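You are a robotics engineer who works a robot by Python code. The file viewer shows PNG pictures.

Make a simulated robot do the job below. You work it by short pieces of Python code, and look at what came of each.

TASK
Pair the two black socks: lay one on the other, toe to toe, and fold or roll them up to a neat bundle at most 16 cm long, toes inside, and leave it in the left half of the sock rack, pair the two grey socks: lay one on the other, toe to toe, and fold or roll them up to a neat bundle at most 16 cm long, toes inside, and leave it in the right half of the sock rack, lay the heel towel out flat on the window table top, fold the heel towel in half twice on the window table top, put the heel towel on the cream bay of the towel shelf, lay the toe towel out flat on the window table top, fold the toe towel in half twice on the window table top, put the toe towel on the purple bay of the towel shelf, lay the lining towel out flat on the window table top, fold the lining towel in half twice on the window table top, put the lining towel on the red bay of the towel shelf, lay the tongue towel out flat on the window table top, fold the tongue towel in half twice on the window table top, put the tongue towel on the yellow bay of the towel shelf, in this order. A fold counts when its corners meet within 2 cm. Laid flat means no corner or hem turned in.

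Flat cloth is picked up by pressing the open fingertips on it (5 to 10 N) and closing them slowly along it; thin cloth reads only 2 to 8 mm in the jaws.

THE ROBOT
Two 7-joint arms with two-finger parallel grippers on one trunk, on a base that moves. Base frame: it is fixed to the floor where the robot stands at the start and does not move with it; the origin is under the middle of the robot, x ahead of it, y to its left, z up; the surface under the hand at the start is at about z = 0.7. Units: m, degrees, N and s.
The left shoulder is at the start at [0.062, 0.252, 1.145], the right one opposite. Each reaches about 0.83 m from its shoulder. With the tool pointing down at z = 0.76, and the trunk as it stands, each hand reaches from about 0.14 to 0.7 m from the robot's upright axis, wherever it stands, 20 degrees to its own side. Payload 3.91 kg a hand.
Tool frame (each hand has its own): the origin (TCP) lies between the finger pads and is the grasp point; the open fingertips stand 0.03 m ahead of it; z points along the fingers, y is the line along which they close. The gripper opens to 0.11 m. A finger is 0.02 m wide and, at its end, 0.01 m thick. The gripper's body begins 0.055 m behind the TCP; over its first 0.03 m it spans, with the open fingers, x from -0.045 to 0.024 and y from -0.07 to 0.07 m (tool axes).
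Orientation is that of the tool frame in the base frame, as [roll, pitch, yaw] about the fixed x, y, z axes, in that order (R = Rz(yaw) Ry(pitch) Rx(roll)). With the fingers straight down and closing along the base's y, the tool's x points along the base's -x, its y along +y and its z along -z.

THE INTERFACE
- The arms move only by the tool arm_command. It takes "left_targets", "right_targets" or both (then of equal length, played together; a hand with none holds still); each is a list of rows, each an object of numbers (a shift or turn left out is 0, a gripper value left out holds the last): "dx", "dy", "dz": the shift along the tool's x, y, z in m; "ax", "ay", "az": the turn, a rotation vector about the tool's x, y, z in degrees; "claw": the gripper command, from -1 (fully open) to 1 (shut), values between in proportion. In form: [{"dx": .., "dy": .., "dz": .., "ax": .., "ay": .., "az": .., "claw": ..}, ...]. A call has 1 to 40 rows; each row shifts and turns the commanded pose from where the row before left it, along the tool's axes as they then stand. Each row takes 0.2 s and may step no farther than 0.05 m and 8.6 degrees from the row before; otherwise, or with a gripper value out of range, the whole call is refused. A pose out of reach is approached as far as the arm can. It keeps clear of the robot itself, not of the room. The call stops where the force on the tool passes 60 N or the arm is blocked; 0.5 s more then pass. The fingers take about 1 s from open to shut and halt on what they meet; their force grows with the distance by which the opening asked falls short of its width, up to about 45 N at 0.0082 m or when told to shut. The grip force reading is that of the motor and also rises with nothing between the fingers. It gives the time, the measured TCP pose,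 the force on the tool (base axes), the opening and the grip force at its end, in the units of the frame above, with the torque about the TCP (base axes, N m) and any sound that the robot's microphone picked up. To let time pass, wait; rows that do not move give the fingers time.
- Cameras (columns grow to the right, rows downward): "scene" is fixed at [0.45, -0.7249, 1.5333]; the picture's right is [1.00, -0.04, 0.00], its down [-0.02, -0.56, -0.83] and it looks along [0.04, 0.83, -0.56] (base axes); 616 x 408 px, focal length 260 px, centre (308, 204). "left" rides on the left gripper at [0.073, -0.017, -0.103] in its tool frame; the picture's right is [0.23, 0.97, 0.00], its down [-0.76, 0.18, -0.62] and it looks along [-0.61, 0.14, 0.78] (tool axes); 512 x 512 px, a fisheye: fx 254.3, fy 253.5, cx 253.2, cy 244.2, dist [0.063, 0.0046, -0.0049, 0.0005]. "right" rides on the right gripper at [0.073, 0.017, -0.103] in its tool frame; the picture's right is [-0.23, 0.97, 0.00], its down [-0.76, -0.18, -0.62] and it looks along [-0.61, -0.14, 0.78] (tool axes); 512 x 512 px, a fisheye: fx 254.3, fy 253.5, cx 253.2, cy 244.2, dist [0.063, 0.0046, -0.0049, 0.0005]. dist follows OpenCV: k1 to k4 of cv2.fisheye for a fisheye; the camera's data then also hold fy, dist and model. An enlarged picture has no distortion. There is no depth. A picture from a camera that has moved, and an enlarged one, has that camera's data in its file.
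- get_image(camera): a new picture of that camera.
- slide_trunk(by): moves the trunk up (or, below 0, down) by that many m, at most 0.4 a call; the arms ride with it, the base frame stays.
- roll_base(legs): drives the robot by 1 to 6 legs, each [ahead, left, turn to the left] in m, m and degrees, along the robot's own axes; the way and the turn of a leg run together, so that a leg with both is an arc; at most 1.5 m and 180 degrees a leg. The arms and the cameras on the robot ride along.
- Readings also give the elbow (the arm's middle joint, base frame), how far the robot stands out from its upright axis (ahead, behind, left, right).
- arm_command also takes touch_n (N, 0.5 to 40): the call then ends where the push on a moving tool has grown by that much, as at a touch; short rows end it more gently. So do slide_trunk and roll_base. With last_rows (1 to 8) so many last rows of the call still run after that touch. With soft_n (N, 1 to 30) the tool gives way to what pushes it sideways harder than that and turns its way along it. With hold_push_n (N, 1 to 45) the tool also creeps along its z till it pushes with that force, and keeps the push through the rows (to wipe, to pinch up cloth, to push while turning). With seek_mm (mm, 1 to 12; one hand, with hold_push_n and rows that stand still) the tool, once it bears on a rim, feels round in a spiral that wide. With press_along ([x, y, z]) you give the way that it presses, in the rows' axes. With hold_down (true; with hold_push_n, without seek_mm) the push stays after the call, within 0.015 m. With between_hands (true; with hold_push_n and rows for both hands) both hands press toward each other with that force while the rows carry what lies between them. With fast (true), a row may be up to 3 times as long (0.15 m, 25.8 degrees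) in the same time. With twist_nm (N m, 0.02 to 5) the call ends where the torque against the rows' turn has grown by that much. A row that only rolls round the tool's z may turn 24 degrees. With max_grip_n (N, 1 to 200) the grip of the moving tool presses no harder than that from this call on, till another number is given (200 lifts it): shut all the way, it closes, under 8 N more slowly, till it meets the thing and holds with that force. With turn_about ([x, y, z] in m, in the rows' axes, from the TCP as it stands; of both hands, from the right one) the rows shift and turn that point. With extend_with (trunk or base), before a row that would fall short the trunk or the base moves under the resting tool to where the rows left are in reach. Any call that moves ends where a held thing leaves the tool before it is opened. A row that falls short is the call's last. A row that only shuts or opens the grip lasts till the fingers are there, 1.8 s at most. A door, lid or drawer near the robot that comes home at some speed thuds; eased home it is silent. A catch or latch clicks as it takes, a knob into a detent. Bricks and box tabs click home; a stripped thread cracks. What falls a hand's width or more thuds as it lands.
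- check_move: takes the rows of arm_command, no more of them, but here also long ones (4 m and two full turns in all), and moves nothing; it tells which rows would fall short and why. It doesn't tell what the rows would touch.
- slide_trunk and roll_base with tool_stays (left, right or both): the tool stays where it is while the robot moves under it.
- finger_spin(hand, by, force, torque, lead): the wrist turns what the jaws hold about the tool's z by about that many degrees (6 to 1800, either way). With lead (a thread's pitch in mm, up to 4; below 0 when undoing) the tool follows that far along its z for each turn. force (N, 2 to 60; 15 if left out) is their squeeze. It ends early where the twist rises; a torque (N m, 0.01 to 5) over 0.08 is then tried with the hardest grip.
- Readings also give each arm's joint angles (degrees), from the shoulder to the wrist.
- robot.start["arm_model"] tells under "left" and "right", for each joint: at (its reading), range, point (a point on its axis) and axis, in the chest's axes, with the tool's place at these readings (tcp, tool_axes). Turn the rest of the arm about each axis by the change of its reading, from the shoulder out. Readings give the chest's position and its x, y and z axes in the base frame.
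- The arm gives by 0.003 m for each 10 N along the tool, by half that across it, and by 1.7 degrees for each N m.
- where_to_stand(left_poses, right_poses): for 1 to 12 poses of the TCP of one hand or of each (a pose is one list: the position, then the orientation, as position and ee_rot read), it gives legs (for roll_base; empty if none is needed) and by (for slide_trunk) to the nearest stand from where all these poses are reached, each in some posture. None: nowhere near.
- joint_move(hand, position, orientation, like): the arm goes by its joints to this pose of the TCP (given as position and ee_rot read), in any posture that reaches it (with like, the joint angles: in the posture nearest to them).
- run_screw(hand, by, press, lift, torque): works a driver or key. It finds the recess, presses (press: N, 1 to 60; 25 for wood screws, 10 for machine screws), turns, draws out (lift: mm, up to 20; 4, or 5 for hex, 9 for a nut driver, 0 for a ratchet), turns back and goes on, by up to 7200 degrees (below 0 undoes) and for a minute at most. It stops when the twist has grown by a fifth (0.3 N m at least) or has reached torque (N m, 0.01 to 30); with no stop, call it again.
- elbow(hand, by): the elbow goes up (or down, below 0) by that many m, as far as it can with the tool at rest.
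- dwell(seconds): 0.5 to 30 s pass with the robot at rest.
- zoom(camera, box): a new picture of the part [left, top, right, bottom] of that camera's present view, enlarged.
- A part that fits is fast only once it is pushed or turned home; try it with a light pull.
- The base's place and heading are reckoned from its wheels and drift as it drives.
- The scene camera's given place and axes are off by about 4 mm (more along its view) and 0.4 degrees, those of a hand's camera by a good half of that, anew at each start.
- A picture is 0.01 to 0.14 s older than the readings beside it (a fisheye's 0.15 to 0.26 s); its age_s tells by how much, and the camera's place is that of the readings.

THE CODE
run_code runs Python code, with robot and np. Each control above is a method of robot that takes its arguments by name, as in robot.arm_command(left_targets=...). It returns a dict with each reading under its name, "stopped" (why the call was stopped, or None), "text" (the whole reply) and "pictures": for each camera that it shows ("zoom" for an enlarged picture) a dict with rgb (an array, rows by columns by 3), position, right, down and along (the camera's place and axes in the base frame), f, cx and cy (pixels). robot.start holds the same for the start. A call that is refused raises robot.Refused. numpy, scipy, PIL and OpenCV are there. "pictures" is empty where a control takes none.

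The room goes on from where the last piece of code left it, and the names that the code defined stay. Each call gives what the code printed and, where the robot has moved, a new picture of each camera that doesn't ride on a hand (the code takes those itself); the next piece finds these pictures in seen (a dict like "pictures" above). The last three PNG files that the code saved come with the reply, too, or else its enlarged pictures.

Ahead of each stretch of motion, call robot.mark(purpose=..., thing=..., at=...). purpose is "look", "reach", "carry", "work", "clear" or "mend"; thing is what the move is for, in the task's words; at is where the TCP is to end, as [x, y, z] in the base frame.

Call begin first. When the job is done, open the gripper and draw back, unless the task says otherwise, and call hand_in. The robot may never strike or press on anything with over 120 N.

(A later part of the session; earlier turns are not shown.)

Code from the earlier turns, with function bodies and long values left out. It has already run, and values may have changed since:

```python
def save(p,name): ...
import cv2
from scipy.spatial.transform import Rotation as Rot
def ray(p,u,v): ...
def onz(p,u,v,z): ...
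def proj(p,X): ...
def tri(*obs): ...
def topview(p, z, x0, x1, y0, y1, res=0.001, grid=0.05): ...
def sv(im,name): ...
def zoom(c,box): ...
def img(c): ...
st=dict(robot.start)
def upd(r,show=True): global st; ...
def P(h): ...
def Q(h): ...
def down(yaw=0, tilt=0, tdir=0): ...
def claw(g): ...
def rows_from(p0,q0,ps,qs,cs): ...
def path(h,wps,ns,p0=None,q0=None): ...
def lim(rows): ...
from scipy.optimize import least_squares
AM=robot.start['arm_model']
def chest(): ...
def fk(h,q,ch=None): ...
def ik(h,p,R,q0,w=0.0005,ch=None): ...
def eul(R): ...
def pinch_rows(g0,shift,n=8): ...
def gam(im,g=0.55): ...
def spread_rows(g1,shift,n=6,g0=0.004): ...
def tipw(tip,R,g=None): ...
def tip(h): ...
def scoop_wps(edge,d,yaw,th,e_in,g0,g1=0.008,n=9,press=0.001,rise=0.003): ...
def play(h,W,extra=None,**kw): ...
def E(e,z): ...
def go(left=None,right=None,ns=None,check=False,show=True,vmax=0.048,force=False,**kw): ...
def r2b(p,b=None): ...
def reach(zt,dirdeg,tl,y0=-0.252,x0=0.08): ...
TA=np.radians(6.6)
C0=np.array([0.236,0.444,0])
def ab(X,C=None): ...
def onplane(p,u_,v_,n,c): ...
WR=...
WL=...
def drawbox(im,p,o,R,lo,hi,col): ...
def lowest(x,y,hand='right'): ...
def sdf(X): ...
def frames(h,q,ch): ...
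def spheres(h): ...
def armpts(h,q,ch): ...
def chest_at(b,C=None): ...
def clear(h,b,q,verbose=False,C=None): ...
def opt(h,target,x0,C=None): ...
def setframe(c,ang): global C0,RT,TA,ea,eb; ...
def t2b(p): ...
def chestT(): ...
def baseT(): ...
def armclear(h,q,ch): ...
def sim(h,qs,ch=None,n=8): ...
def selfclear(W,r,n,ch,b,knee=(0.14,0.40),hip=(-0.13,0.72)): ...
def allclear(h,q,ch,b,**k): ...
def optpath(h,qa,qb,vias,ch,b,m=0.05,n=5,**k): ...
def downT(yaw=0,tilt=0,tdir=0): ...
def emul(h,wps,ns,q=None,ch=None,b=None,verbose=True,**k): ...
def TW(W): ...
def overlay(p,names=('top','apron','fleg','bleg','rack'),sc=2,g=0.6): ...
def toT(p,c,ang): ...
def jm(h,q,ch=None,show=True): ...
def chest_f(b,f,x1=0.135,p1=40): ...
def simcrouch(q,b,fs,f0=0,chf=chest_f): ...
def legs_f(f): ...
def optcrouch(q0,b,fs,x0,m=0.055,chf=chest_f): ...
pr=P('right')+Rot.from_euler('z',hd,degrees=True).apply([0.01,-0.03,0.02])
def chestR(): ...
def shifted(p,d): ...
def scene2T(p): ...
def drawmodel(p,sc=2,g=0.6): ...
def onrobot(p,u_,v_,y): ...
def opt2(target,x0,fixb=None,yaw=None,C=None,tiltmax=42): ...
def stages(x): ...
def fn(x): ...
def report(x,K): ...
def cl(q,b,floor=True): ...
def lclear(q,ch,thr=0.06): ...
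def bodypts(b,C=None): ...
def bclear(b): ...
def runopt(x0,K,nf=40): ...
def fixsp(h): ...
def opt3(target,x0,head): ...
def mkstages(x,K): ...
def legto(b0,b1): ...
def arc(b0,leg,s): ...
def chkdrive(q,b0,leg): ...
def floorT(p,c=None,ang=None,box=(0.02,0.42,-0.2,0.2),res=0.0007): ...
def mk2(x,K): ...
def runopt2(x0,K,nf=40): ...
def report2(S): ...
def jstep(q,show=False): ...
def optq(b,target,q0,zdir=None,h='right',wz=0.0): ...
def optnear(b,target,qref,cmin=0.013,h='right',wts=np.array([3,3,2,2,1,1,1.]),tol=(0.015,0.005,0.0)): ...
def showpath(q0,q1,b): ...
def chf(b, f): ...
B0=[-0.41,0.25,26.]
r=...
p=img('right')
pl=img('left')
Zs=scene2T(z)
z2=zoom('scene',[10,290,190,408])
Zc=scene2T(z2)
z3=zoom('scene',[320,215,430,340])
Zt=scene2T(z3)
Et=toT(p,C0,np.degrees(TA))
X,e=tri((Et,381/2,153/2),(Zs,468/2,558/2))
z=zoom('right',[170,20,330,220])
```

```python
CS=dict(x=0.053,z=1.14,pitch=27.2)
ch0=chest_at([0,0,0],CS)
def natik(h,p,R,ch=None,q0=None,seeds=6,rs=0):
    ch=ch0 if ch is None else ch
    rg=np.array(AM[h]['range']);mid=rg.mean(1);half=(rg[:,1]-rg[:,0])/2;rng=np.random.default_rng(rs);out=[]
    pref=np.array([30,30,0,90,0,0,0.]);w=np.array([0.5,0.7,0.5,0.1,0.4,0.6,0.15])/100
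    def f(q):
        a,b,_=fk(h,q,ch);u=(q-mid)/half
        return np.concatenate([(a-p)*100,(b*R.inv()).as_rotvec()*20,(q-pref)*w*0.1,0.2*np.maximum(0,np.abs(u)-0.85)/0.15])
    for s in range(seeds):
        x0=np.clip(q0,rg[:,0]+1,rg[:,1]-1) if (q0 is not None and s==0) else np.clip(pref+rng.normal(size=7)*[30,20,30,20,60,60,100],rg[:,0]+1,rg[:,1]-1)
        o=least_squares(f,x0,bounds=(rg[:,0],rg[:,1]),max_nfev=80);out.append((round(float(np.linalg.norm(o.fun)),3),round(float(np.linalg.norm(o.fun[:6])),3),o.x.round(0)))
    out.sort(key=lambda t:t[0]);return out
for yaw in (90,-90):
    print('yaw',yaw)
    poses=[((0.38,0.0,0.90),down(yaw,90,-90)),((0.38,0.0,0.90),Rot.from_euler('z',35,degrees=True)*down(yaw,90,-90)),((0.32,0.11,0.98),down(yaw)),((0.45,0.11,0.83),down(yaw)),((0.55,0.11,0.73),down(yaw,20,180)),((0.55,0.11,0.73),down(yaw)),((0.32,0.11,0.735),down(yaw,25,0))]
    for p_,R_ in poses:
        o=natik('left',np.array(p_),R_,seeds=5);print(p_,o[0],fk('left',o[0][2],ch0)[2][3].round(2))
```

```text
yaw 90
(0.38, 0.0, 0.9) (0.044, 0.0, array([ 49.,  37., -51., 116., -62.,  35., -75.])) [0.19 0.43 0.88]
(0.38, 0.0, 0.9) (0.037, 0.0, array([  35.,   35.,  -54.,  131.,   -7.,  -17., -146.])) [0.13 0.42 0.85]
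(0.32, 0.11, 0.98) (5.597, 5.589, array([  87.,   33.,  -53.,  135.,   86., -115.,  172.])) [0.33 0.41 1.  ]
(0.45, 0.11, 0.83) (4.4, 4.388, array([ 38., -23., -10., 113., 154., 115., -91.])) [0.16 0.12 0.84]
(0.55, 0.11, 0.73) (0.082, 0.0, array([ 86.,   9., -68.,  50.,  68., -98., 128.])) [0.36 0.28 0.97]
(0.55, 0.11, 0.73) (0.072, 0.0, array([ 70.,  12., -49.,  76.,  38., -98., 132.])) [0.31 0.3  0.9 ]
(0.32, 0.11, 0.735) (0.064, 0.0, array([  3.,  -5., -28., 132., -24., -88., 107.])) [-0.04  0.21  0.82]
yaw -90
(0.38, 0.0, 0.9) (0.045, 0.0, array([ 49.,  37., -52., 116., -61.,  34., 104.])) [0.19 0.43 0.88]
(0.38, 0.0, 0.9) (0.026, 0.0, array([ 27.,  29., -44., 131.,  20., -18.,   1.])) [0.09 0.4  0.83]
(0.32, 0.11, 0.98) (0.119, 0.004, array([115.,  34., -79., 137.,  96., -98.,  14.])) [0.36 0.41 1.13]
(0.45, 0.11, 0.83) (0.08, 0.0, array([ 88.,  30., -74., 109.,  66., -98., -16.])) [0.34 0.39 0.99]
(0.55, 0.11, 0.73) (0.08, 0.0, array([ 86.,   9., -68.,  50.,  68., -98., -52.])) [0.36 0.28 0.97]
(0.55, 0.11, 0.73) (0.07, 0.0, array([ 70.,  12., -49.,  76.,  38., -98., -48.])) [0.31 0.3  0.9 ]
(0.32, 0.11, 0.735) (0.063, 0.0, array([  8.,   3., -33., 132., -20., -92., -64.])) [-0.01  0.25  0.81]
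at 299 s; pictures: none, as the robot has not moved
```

```python
def rR(R,b=None):
    b=st['robot x, y, heading'] if b is None else b
    return Rot.from_euler('z',b[2],degrees=True)*R
Rl0=Rot.from_euler('z',35,degrees=True)*down(-90,90,-90)
o=natik('left',np.array([0.33,0.14,0.90]),Rl0,seeds=3,q0=[27,29,-44,131,20,-18,1]);print(o[0]);qL0=o[0][2]
ql=np.array(st['left_joint angles'])
for t in np.linspace(0,1,9):
    q_=ql+(qL0-ql)*t;a=armclear('left',q_,chestT());print(round(t,2),a[:2],fk('left',q_,ch0)[0].round(2),fk('left',q_,ch0)[2][3].round(2))
for yw in(-30,-45,-60):
  for tl in (0,20):
    print(yw,tl,natik('right',np.array([0.42,-0.08,1.08]),down(yw,tl,30),seeds=4)[0])
W=[(r2b((0.23,-0.30,0.82)),rR(down(-15,15,10)),None),(r2b((0.42,-0.08,1.08)),rR(down(-45,20,30)),None)]
go(right=W,ns=[5,6],check=True)
```

```text
(0.119, 0.006, array([  4.,  58., -25., 139.,  -3.,   5.,  35.]))
0.0 (0.342, 'cowl/far') [0.55 0.22 1.38] [0.31 0.43 1.28]
0.12 (0.318, 'finger/srack') [0.57 0.17 1.26] [0.33 0.45 1.2 ]
0.25 (0.308, 'body/srack') [0.54 0.12 1.15] [0.33 0.46 1.12]
0.38 (0.244, 'elbow/far') [0.49 0.09 1.09] [0.31 0.47 1.05]
0.5 (0.184, 'elbow/far') [0.45 0.08 1.05] [0.26 0.48 0.99]
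0.62 (0.144, 'elbow/far') [0.41 0.09 1.02] [0.21 0.5  0.95]
0.75 (0.126, 'elbow/far') [0.39 0.1  0.99] [0.14 0.51 0.93]
0.88 (0.12, 'fore/far') [0.37 0.12 0.95] [0.08 0.52 0.93]
1.0 (0.123, 'fore/far') [0.33 0.14 0.9 ] [0.02 0.53 0.95]
-30 0 (0.1, 0.0, array([133.,  28., -83., 111., 108., -98., 115.]))
-30 20 (0.091, 0.0, array([121.,  32., -69., 125.,  88., -98., 122.]))
-45 0 (0.101, 0.0, array([133.,  28., -83., 111., 108., -98., 130.]))
-45 20 (0.092, 0.0, array([121.,  32., -69., 125.,  88., -98., 137.]))
-60 0 (0.101, 0.0, array([133.,  28., -83., 111., 108., -98., 145.]))
-60 20 (0.103, 0.001, array([121.,  32., -69., 125.,  88., -98., 152.]))
[6, 10] right hand would fall short: row 3, 4, 5, 6, 7, 8, 9, 10, 11, 12, 13, 14 (row 3: joint 4 at its end (1 is at the shoulder); short by 0.005 m and 1.0 degrees; another posture of the arm reaches the last pose; with extend_with the robot looks for a place from which the rows are in reach)
at 299 s; pictures: scene
```

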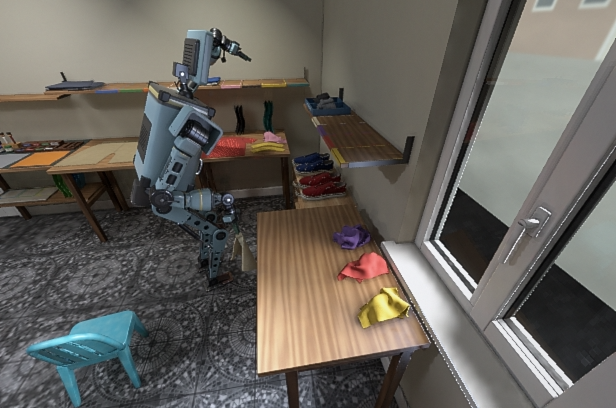

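```python
W=[(r2b((0.33,-0.24,0.68)),rR(down(-5,20,10)),None),(r2b((0.43,-0.15,0.88)),rR(down(-25,20,20)),None),(r2b((0.48,-0.08,1.08)),rR(down(-45,20,30)),None)]
go(right=W,ns=[5,5,5],check=True)
o=natik('left',np.array([0.40,0.15,0.90]),Rl0,seeds=3,q0=[27,29,-44,131,20,-18,1]);print(o[0]);qL0=o[0][2]
```

```text
[6, 6, 5] every row is in reach
(0.028, 0.0, array([ 23.,  59., -33., 130.,  -6.,   6.,  48.]))
at 299 s; pictures: scene
```

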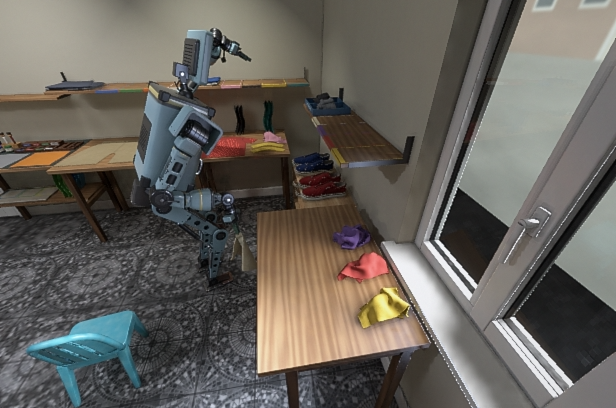

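```python
robot.mark(purpose="reach",thing="heel towel",at=r2b((0.40,0.15,0.90)))
r=jm('left',qL0,show=False);print(r['stopped'],st['left_joint angles'])
robot.mark(purpose="carry",thing="heel towel",at=[float(v) for v in t2b(np.array([0.21,-0.35,1.08]))])
r=go(right=W,ns=[5,5,5],show=False);print(r['stopped'],st['right_joint angles'],st['right_finger_gap'])
BS=[-0.275,-0.27,0.]
leg=legto(baseT(),BS);print(leg)
for s_ in np.linspace(0,1,7):
    b_=arc(baseT(),leg,s_);print(b_.round(3),[armclear(h,st[h+'_joint angles'],chest_at(b_,CS))[:2] for h in('left','right')])
```

```text
None [23.0, 58.9, -33.1, 129.9, -4.8, 6.0, 46.6]
None [106.7, 24.5, -54.0, 113.8, 75.7, -110.6, 123.8] 0.002
[0.017761822233877143, -0.5378943842671924, -25.700000000000003]
[-0.411  0.246 25.7  ] [(0.117, 'fore/far'), (0.191, 'elbow/shelf')]
[-0.372  0.165 21.417] [(0.131, 'fore/far'), (0.166, 'fore/shelf')]
[-0.34   0.082 17.133] [(0.167, 'fore/far'), (0.144, 'fore/shelf')]
[-3.140e-01 -4.000e-03  1.285e+01] [(0.219, 'elbow/far'), (0.131, 'fore/shelf')]
[-0.294 -0.092  8.567] [(0.199, 'cam/top'), (0.113, 'body/shelf')]
[-0.281 -0.181  4.283] [(0.119, 'cam/top'), (0.102, 'body/shelf')]
[-0.275 -0.27   0.   ] [(0.098, 'cam/top'), (0.101, 'body/shelf')]
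at 310 s; pictures: scene
```

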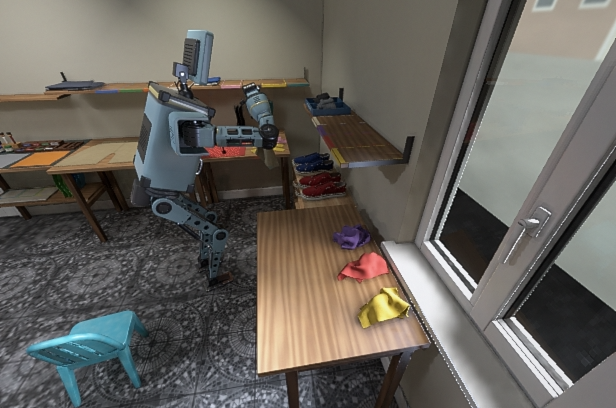

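```python
def two(n='a.png',g=0.7):
    global pl,pr
    pl=img('left');pr=img('right');sv(cv2.resize(gam(np.hstack([pl['rgb'],pr['rgb']]),g),None,fx=1.5,fy=1.5,interpolation=cv2.INTER_CUBIC),n)
two()
```

```text
at 313 s; pictures: a.png
```

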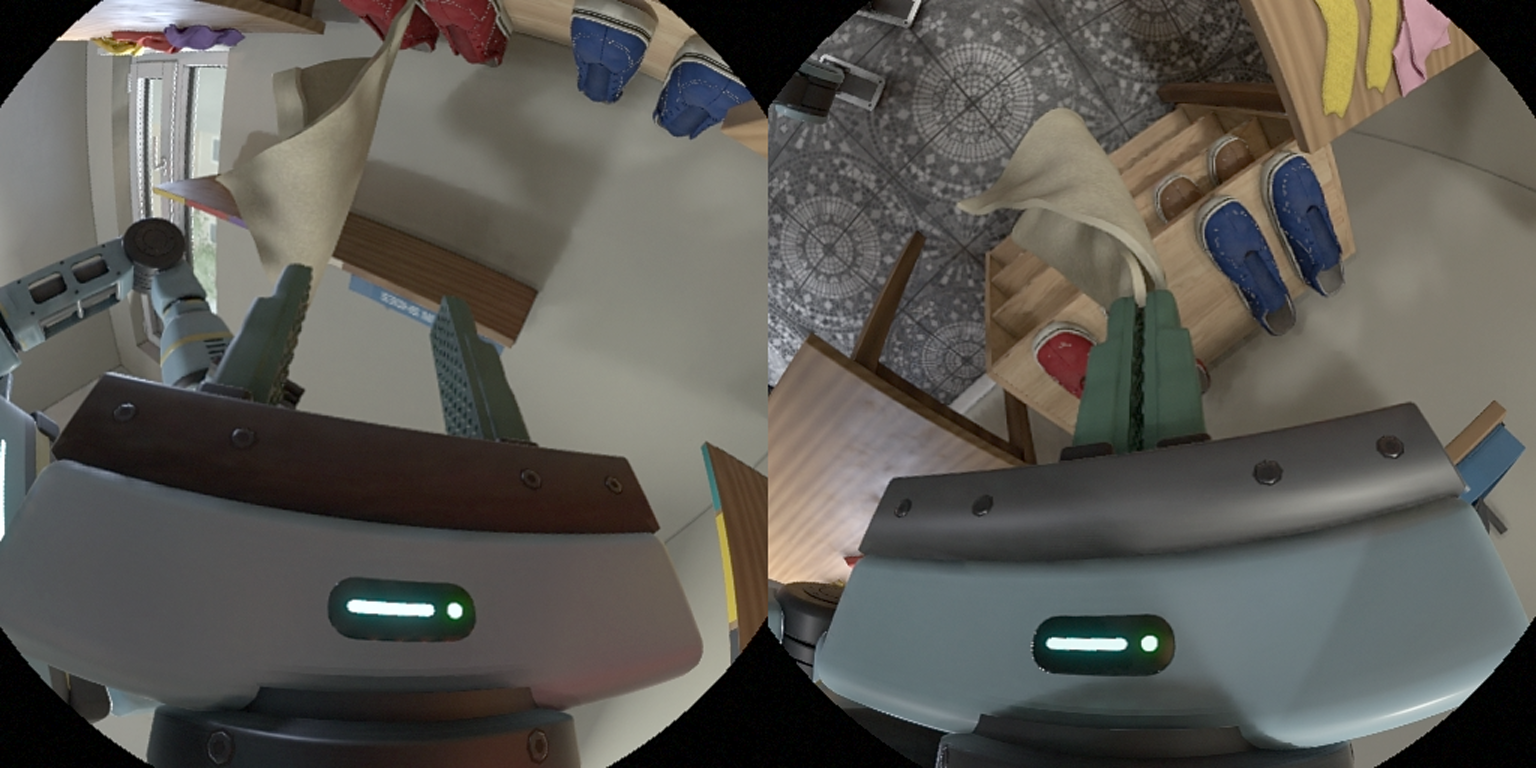

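```python
r=upd(robot.roll_base(legs=[leg]),False);print(r['stopped'],baseT(),st['right_finger_gap'])
two()
z=zoom('scene',[270,150,370,290]); sv(cv2.resize(gam(z['rgb'],0.7),None,fx=2,fy=2,interpolation=cv2.INTER_CUBIC),'b.png'); Zs=scene2T(z)
sv(gam(topview(toT(pr,C0,np.degrees(TA)),0.7,-0.1,0.6,-0.85,0.1,res=0.001),0.7),'c.png')
```

```text
None [np.float64(-0.2713448037445094), np.float64(-0.2648325801677331), np.float64(-1.3000000000000007)] 0.002
at 323 s; pictures: scene, a.png, b.png, c.png
```

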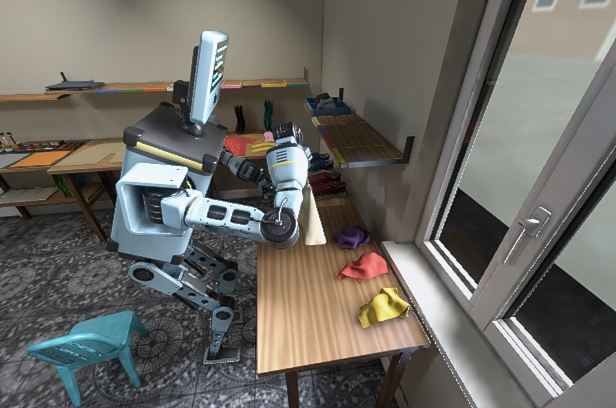

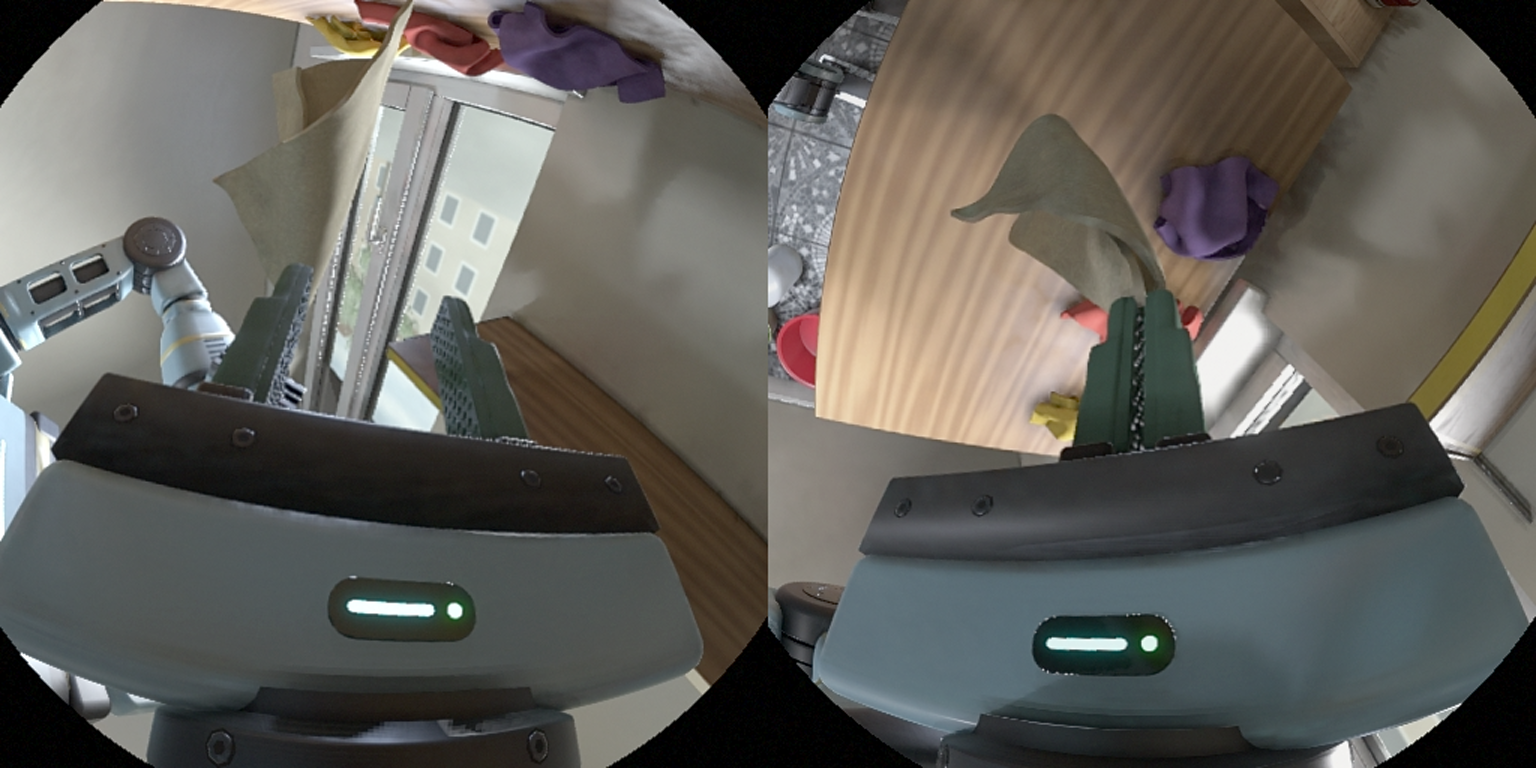

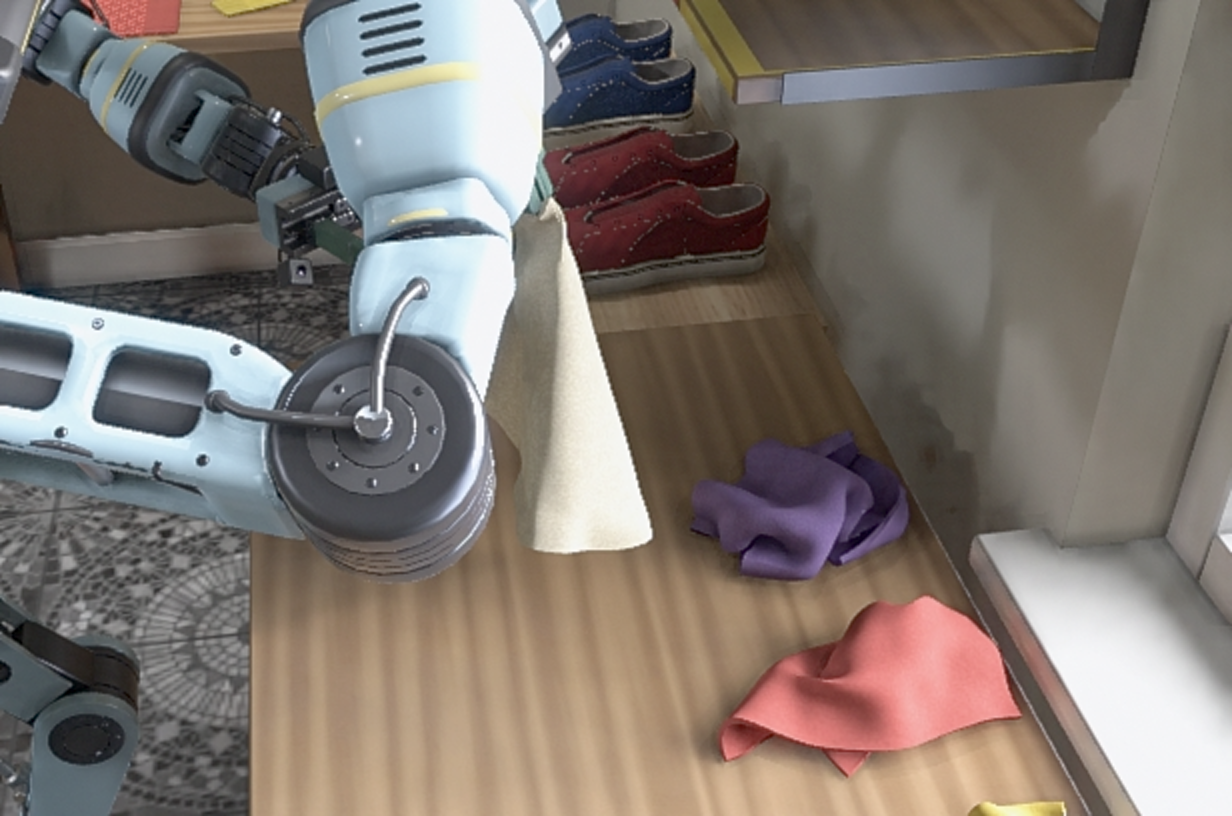

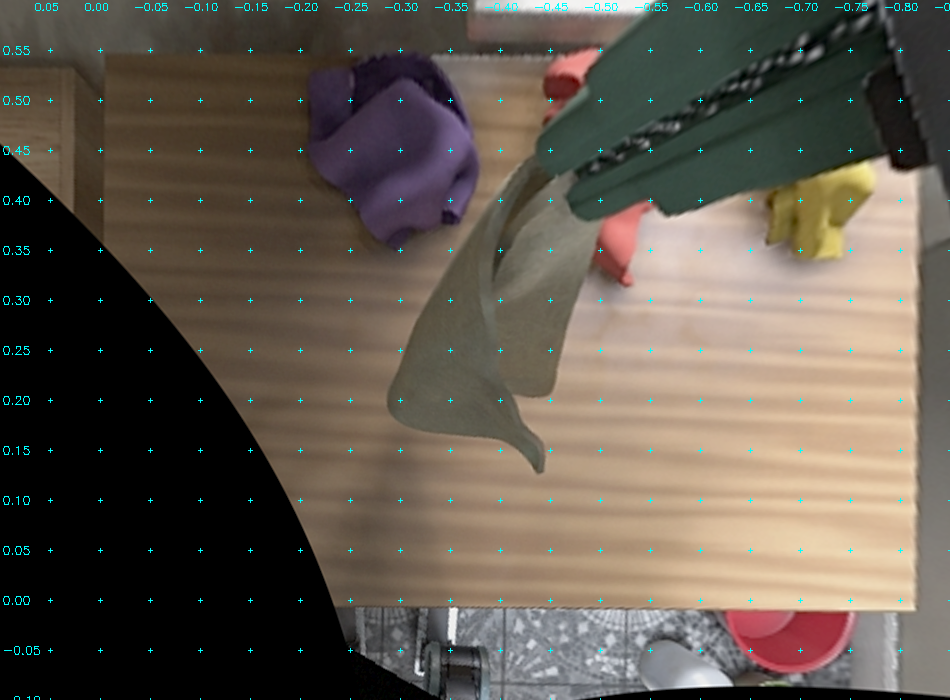

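```python
setframe(t2b(np.array([-0.006,-0.008,0]))[:2],np.degrees(TA)-0.2);print(C0,np.degrees(TA),baseT())
def zT_(c,box): return toT(zoom(c,box),C0,np.degrees(TA))
def up2(p,g=0.7,sc=2): return cv2.resize(gam(p['rgb'],g),None,fx=sc,fy=sc,interpolation=cv2.INTER_CUBIC)
zl=zT_('left',[100,0,330,260]);zr=zT_('right',[100,50,290,230])
sv(up2(zl),'a.png');sv(up2(zr),'b.png')
plT=toT(pl,C0,np.degrees(TA));prT=toT(pr,C0,np.degrees(TA))
print(tri((plT,215/1.5,180/1.5),(prT,183/1.5,212/1.5)),ab(tip('right')))
```

```text
[0.23217939 0.43993974 0.        ] 8.200000000000001 [np.float64(-0.2644466741637234), np.float64(-0.25775724167047714), np.float64(-1.1000000000000014)]
(array([ 0.1394, -0.3729,  0.9066]), [0.0024, 0.0024]) [ 0.218 -0.341  1.053]
at 324 s; pictures: a.png, b.png
```

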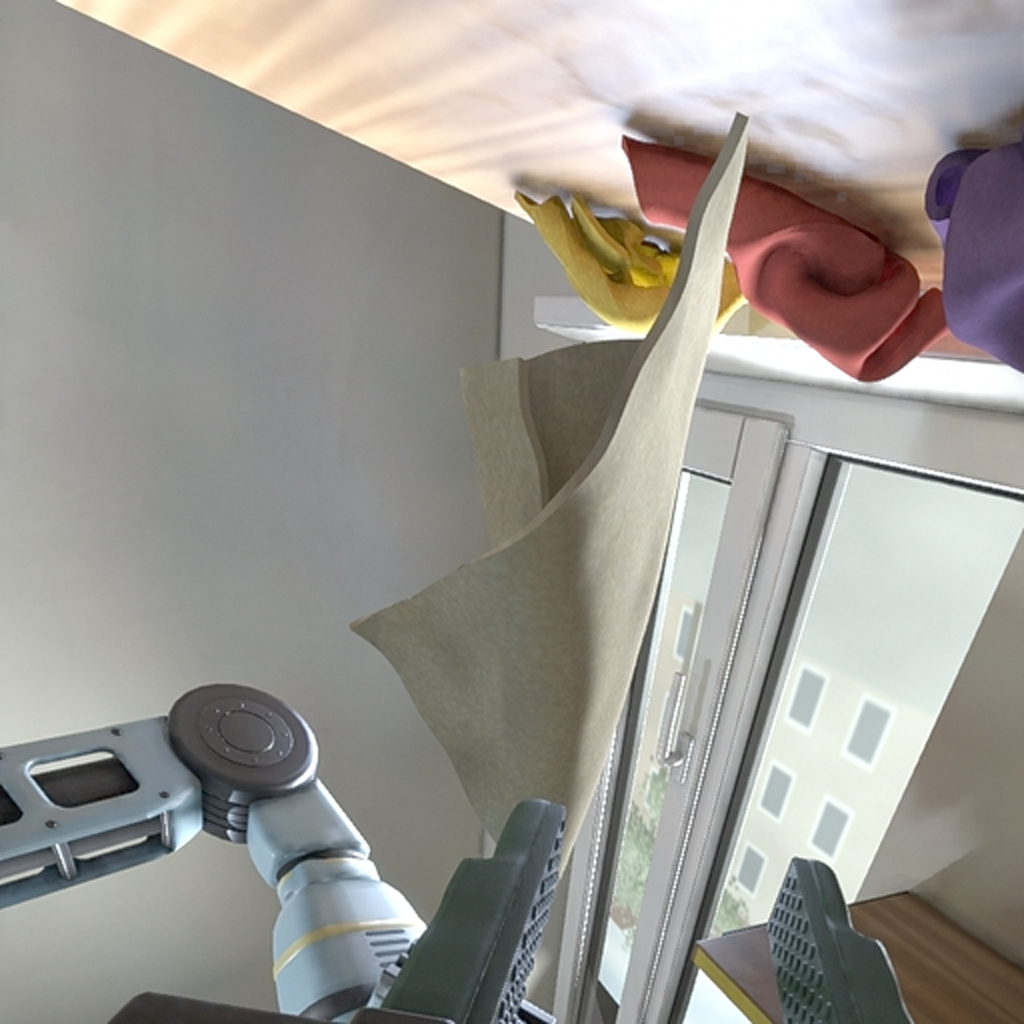

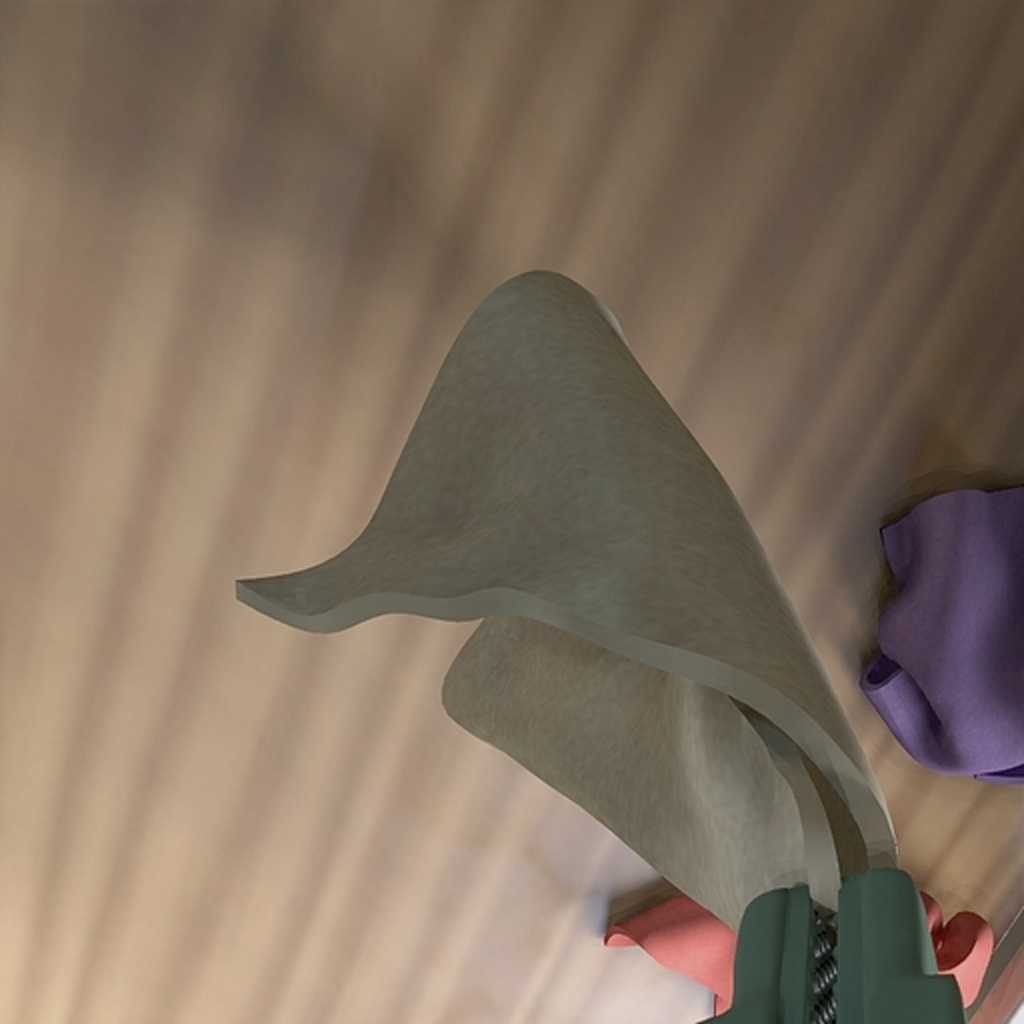

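```python
K1,e=tri((zl,351/2,627/2),(zr,237/2,590/2));print('K1',K1,e)
K2,e=tri((zl,742/2,115/2),(zr,612/2,320/2));print('K2',K2,e)
tp=ab(tip('right'))
o,d=ray(zl,742/2,115/2)
for s in (0.2,0.25,0.3,0.35,0.4):
    X=o+d*s;print(s,X.round(3),'dK1',np.linalg.norm(X-K1).round(3),'dtip',np.linalg.norm(X-tp).round(3),(proj(zr,X)*2).round(),(proj(Zs,X)*2).round())
o,d=ray(zl,522/2,358/2)
for s in (0.3,0.33,0.36,0.39,0.42):
    X=o+d*s;print('K3',s,X.round(3),'dtip',np.linalg.norm(X-tp).round(3),(proj(zr,X)*2).round(),(proj(Zs,X)*2).round())
print(tri((zl,462/2,370/2),(zr,445/2,695/2)))
print(tri((zl,590/2,475/2),(zr,540/2,272/2)),tri((zl,490/2,552/2),(zr,385/2,500/2)))
```

```text
K1 [ 0.1354 -0.3706  0.9089] [0.0003, 0.0003]
K2 [ 0.2201 -0.2765  0.7467] [0.0052, 0.0052]
0.2 [ 0.172 -0.197  0.773] dK1 0.223 dtip 0.318 [ 602. -109.] [456. 411.]
0.25 [ 0.2   -0.237  0.76 ] dK1 0.21 dtip 0.312 [626. 141.] [496. 451.]
0.3 [ 0.227 -0.277  0.746] dK1 0.209 dtip 0.313 [645. 334.] [537. 492.]
0.35 [ 0.254 -0.317  0.733] dK1 0.219 dtip 0.323 [660. 486.] [579. 534.]
0.4 [ 0.281 -0.357  0.72 ] dK1 0.239 dtip 0.339 [672. 610.] [623. 579.]
K3 0.3 [ 0.182 -0.313  0.809] dtip 0.249 [496. 387.] [484. 466.]
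K3 0.33 [ 0.194 -0.341  0.807] dtip 0.247 [503. 503.] [505. 490.]
K3 0.36 [ 0.206 -0.368  0.805] dtip 0.249 [508. 605.] [527. 515.]
K3 0.39 [ 0.217 -0.396  0.804] dtip 0.255 [513. 697.] [549. 541.]
K3 0.42 [ 0.229 -0.423  0.802] dtip 0.264 [517. 780.] [573. 567.]
(array([ 0.1949, -0.4017,  0.8133]), [0.001, 0.001])
(array([ 0.186 , -0.28  ,  0.8326]), [0.0065, 0.0065]) (array([ 0.1712, -0.3416,  0.868 ]), [0.0123, 0.0123])
at 324 s; pictures: none, as the robot has not moved
```

```python
def Rzx(z,x):
    z=np.array(z,float);z/=np.linalg.norm(z);x=np.array(x,float);x-=z*(x@z);x/=np.linalg.norm(x);return Rot.from_matrix(np.array([x,np.cross(z,x),z]).T)
def side(az,pitch): # tool pointing along azimuth az, pitched up, camera below
    a,p_=np.radians(az),np.radians(pitch);return Rzx([np.cos(a)*np.cos(p_),np.sin(a)*np.cos(p_),np.sin(p_)],[0,0,-1])
def QT(h): return Rot.from_matrix(RT.T)*Q(h)
def PT(h): return RT.T@(P(h)-C0)
def tipT(h): return PT(h)+0.03*QT(h).apply([0,0,1])
def goT(left=None,right=None,**kw): return go(left=TW(left) if left else None,right=TW(right) if right else None,**kw)
def mk(purpose,thing,pT): robot.mark(purpose=purpose,thing=thing,at=[round(float(v),3) for v in t2b(np.array(pT,float))])
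def rep(r=None):
    print('t',st['clock'],'stop',r['stopped'] if r else None)
    for h in('left','right'): print(' ',h,'tip',tipT(h).round(3),'gap',st[h+'_finger_gap'],'F',st[h+'_force'],'q',st[h+'_joint angles'],armclear(h,st[h+'_joint angles'],chestT())[:2])
Rl=side(-56,25);K2n=np.array([0.222,-0.272,0.747+0.135])
pg=K2n-Rl.apply([0.012,0,0.006]);ps=pg-Rl.apply([0,0,0.06])
print(ps,armclear('left',natik('left',ps,Rl,ch=chestT(),q0=st['left_joint angles'],seeds=1)[0][2],chestT())[:2],natik('left',pg,Rl,ch=chestT(),q0=st['left_joint angles'],seeds=1))
WL=[(ps,Rl,0.06)];WR=[(PT('right')+[0,0,0.135],QT('right'),None)]
goT(WL,WR,ns=[6],check=True)
```

```text
Traceback (most recent call last):
  File "code191", line 15, in <module>
    print(ps,armclear('left',natik('left',ps,Rl,ch=chestT(),q0=st['left_joint angles'],seeds=1)[0][2],chestT())[:2],natik('left',pg,Rl,ch=chestT(),q0=st['left_joint angles'],seeds=1))
             ~~~~~~~~^^^^^^^^^^^^^^^^^^^^^^^^^^^^^^^^^^^^^^^^^^^^^^^^^^^^^^^^^^^^^^^^^^^^^^^^^^^^^^^^^^^^^^^^^^
  File "code105", line 14, in armclear
    W,r,n,tc,Rt=armpts(h,q,ch);D=sdf(W)-r[:,None];D[[i for i,x in enumerate(n) if x=='finger'],BN.index('floor')]=1
                ~~~~~~^^^^^^^^
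  File "code104", line 37, in armpts
    F=frames(h,q,ch);J,X,r,n=SP[h];W=np.array([F[j][0]@x+F[j][1] for j,x in zip(J,X)])
  File "code104", line 11, in frames
    a=AX[h][i];p=PT[h][i];th=np.radians(q[i]-m['at'][i]);K=np.array([[0,-a[2],a[1]],[a[2],0,-a[0]],[-a[1],a[0],0]])
                 ~~^^^
TypeError: 'function' object is not subscriptable
at 324 s; pictures: none, as the robot has not moved
```

```python
PT={h:np.array(AM[h]['point']) for h in('left','right')}
def posT(h): return RT.T@(P(h)-C0)
def tipT(h): return posT(h)+0.03*QT(h).apply([0,0,1])
print(armclear('right',st['right_joint angles'],chestT())[:3],posT('right'))
print(ps,armclear('left',natik('left',ps,Rl,ch=chestT(),q0=st['left_joint angles'],seeds=1)[0][2],chestT())[:2],natik('left',pg,Rl,ch=chestT(),q0=st['left_joint angles'],seeds=1))
WL=[(ps,Rl,0.06)];WR=[(posT('right')+[0,0,0.135],QT('right'),None)]
goT(WL,WR,ns=[6],check=True)
```

```text
(0.099, 'body/shelf', array([ 0.20883887, -0.34681509,  1.08144224])) [ 0.20903812 -0.3457899   1.0811    ]
[ 0.18571524 -0.21820563  0.86498289] (0.025, 'cam/top') [(0.028, 0.0, array([ 37.,  19., -41.,  98., -10.,  25.,  34.]))]
[6] every row is in reach
at 324 s; pictures: scene
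```

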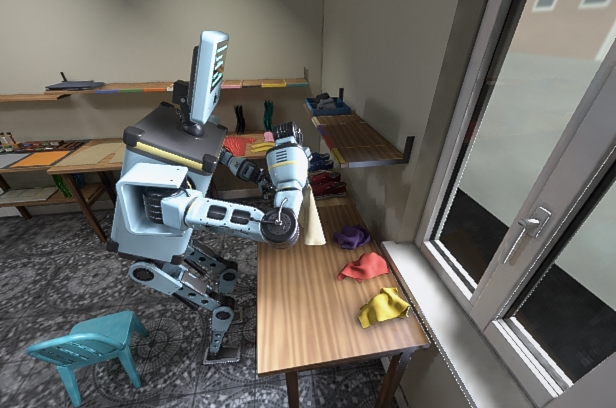

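```python
K2n=np.array([0.222,-0.272,0.747+0.16])
pg=K2n-Rl.apply([0.012,0,0.006]);ps=pg-Rl.apply([0,0,0.06])
mk("reach","heel towel",ps)
r=goT([(ps,Rl,0.06)],[(posT('right')+[0,0,0.16],QT('right'),None)],ns=[7],show=False);rep(r)
two()
z2=zT_('left',[150,60,390,300]);sv(up2(z2),'b.png')
z=zoom('scene',[280,150,360,250]); Zs=scene2T(z);sv(up2(z),'c.png')
```

```text
t 325.4 stop None
  left tip [ 0.201 -0.242  0.902] gap 0.0602 F [0.3, 0.1, 0.1] q [30.5, 25.0, -36.9, 105.5, -10.2, 27.2, 35.9] (0.044, 'fore/top')
  right tip [ 0.219 -0.341  1.212] gap 0.002 F [-0.3, 0.5, -0.7] q [141.7, 25.9, -70.2, 95.2, 101.9, -102.4, 119.3] (0.175, 'finger/shelf')
at 328 s; pictures: scene, a.png, b.png, c.png
```

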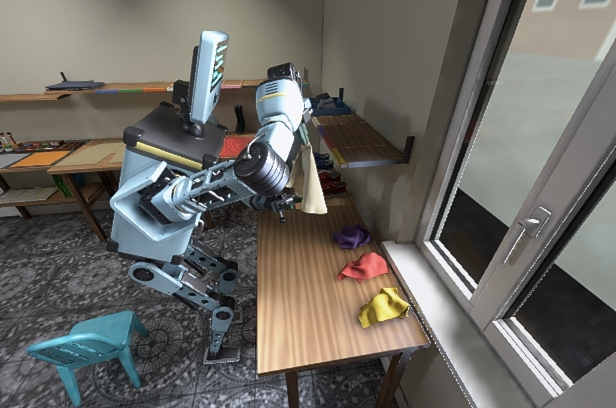

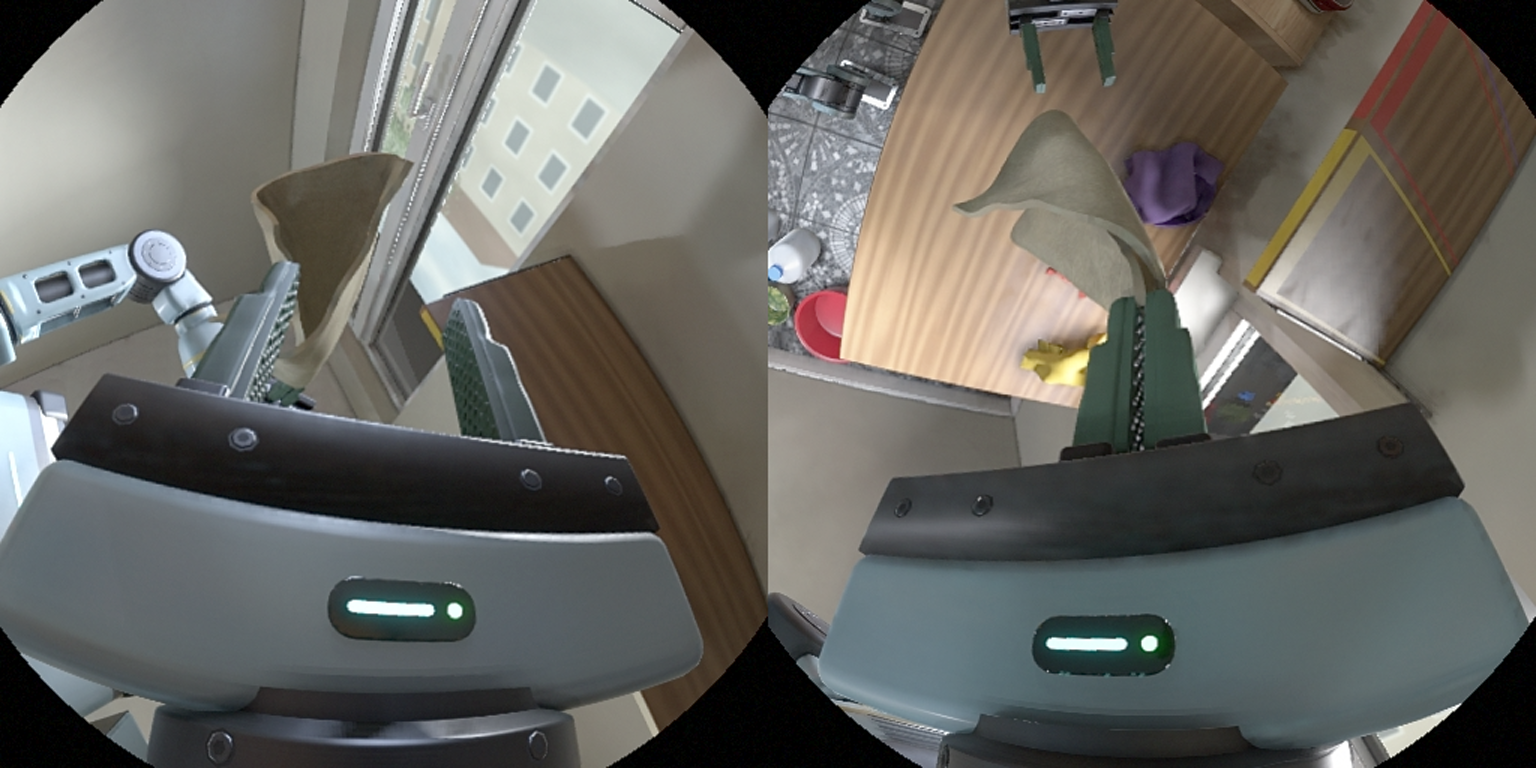

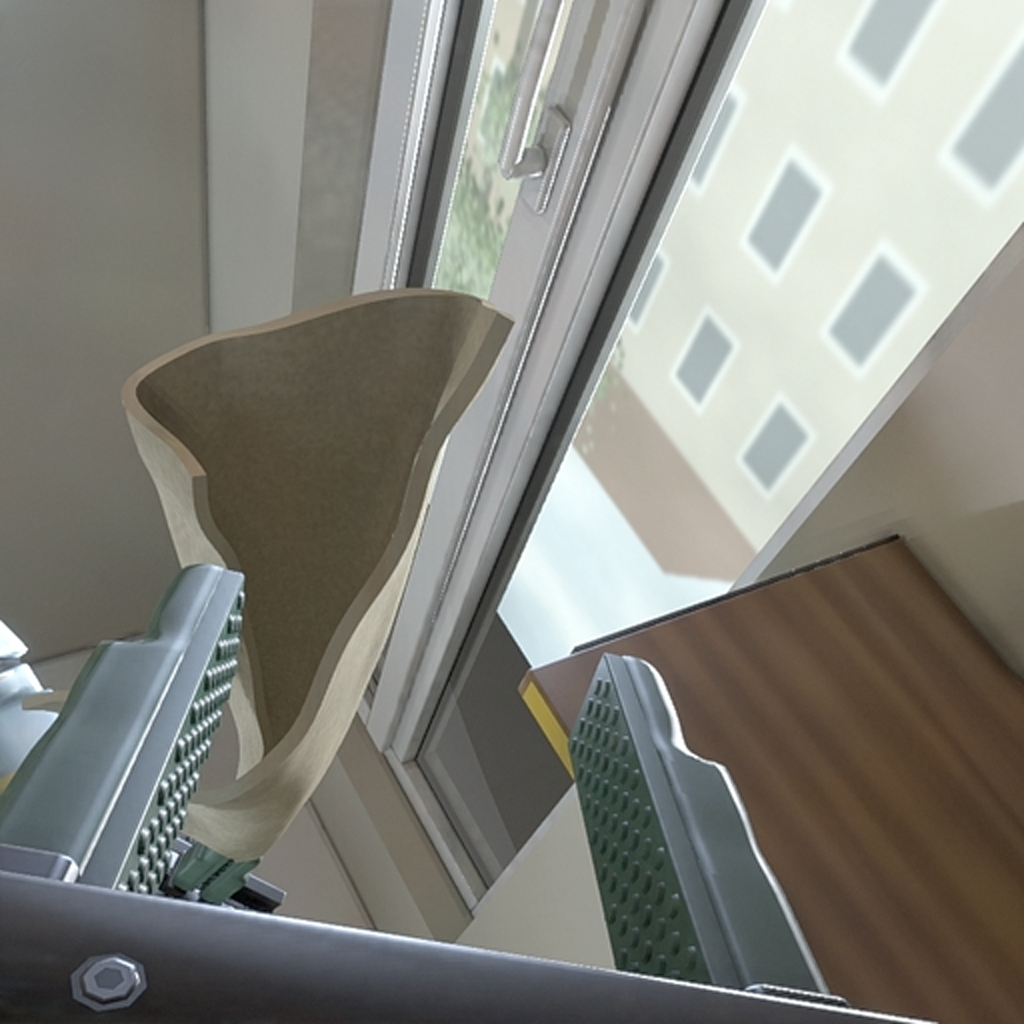

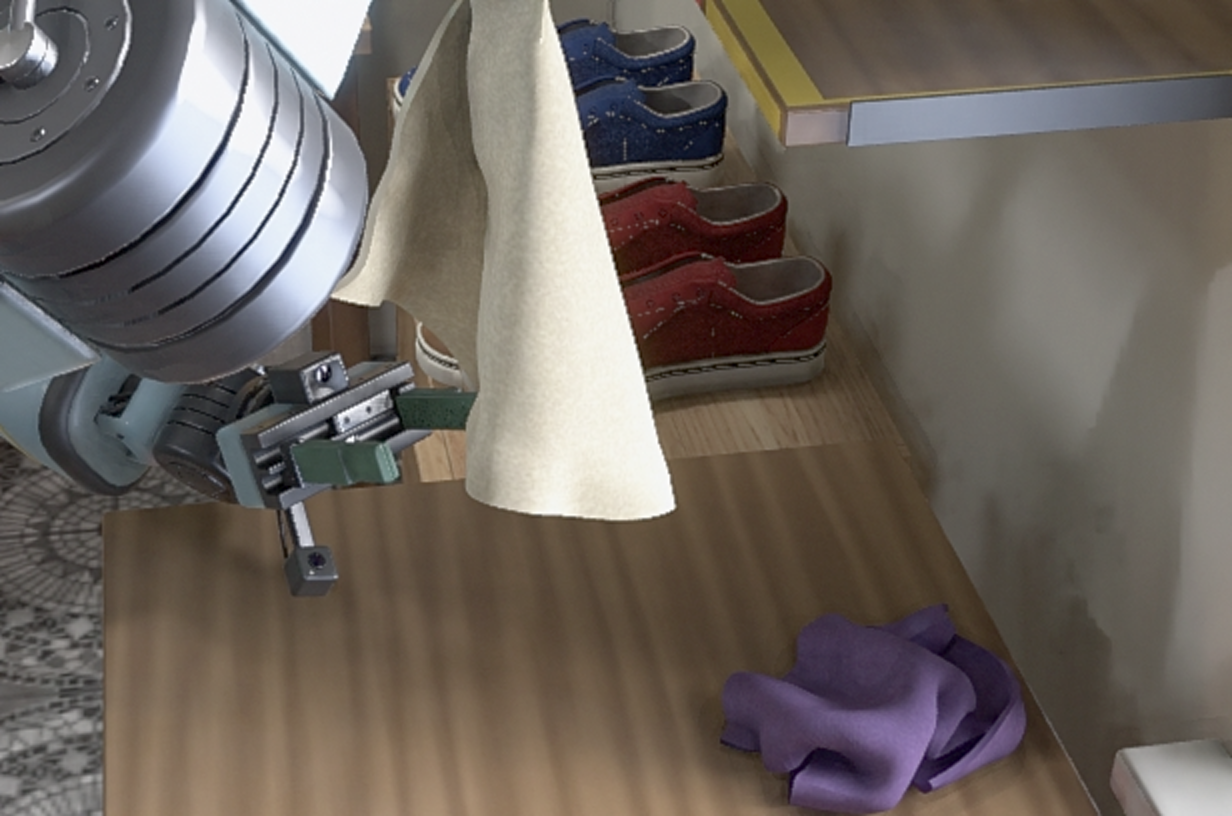

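```python
def shiftcam(p,d):
    q=dict(p);q['position']=np.array(p['position'])+d;return q
def curve3d(pa,A,pb,B):
    # A,B: pixel polylines (zoom px); match A's points to curve B by epipolar closeness
    B=np.array(B,float);s=np.linspace(0,len(B)-1,400);Bd=np.stack([np.interp(s,np.arange(len(B)),B[:,k]) for k in(0,1)],1);out=[]
    for u in A:
        c=[tri((pa,*u),(pb,*v)) for v in Bd];i=int(np.argmin([x[1][0] for x in c]));out.append(c[i])
    return out
zl_s=shiftcam(zl,tipT('right')-tp)
K2,e=tri((zl_s,742/2,115/2),(z2,503/2,313/2));print(K2,e)
for c in curve3d(zl_s,np.array([(722,160),(697,212),(680,285),(640,360),(600,450),(540,520)])/2,z2,np.array([(503,313),(470,370),(432,440),(400,540),(345,650),(290,740),(240,795),(190,800)])/2): print(c)
print(tri((zl_s,522/2,358/2),(z2,198/2,475/2)))
print(QT('left').inv().apply(K2-posT('left')))
```

```text
[ 0.2542 -0.3144  0.8927] [0.0014, 0.0014]
(array([ 0.2424, -0.3062,  0.9065]), [0.0, 0.0])
(array([ 0.2277, -0.293 ,  0.9226]), [0.0, 0.0])
(array([ 0.2258, -0.2934,  0.939 ]), [0.0, 0.0])
(array([ 0.2082, -0.2822,  0.9606]), [0.0, 0.0])
(array([ 0.1961, -0.2793,  0.9853]), [0.0, 0.0])
(array([ 0.1775, -0.2809,  1.0075]), [0.0, 0.0])
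(array([ 0.2019, -0.3574,  0.9649]), [0.0004, 0.0004])
[0.04680355 0.0031044  0.10723083]
at 328 s; pictures: none, as the robot has not moved
```

```python
Rl=side(-52,25);pg=K2-Rl.apply([0.014,0,0.006])+Rl.apply([0,-0.003,0])
print(Rl.as_matrix().round(2),pg)
mk("reach","heel towel",pg)
r=goT([(pg-Rl.apply([0,0,0.04]),Rl,None),(pg,Rl,None)],ns=[3,3],show=False);rep(r)
z3=zT_('left',[150,100,390,340]);sv(up2(z3),'b.png')
z=zoom('scene',[280,150,360,250]); sv(up2(z),'c.png')
```

```text
[[ 0.26  0.79  0.56]
 [-0.33  0.62 -0.71]
 [-0.91  0.    0.42]] [ 0.24484544 -0.30729951  0.9028526 ]
t 329.5 stop None
  left tip [ 0.262 -0.329  0.917] gap 0.0602 F [-0.3, 1.0, 0.0] q [40.2, 9.7, -40.1, 93.8, -12.8, 19.9, 31.5] (0.039, 'fore/top')
  right tip [ 0.219 -0.341  1.211] gap 0.002 F [0.5, 0.4, -1.0] q [141.6, 25.9, -70.2, 95.3, 101.8, -102.5, 119.3] (0.174, 'finger/shelf')
at 330 s; pictures: scene, b.png, c.png
```

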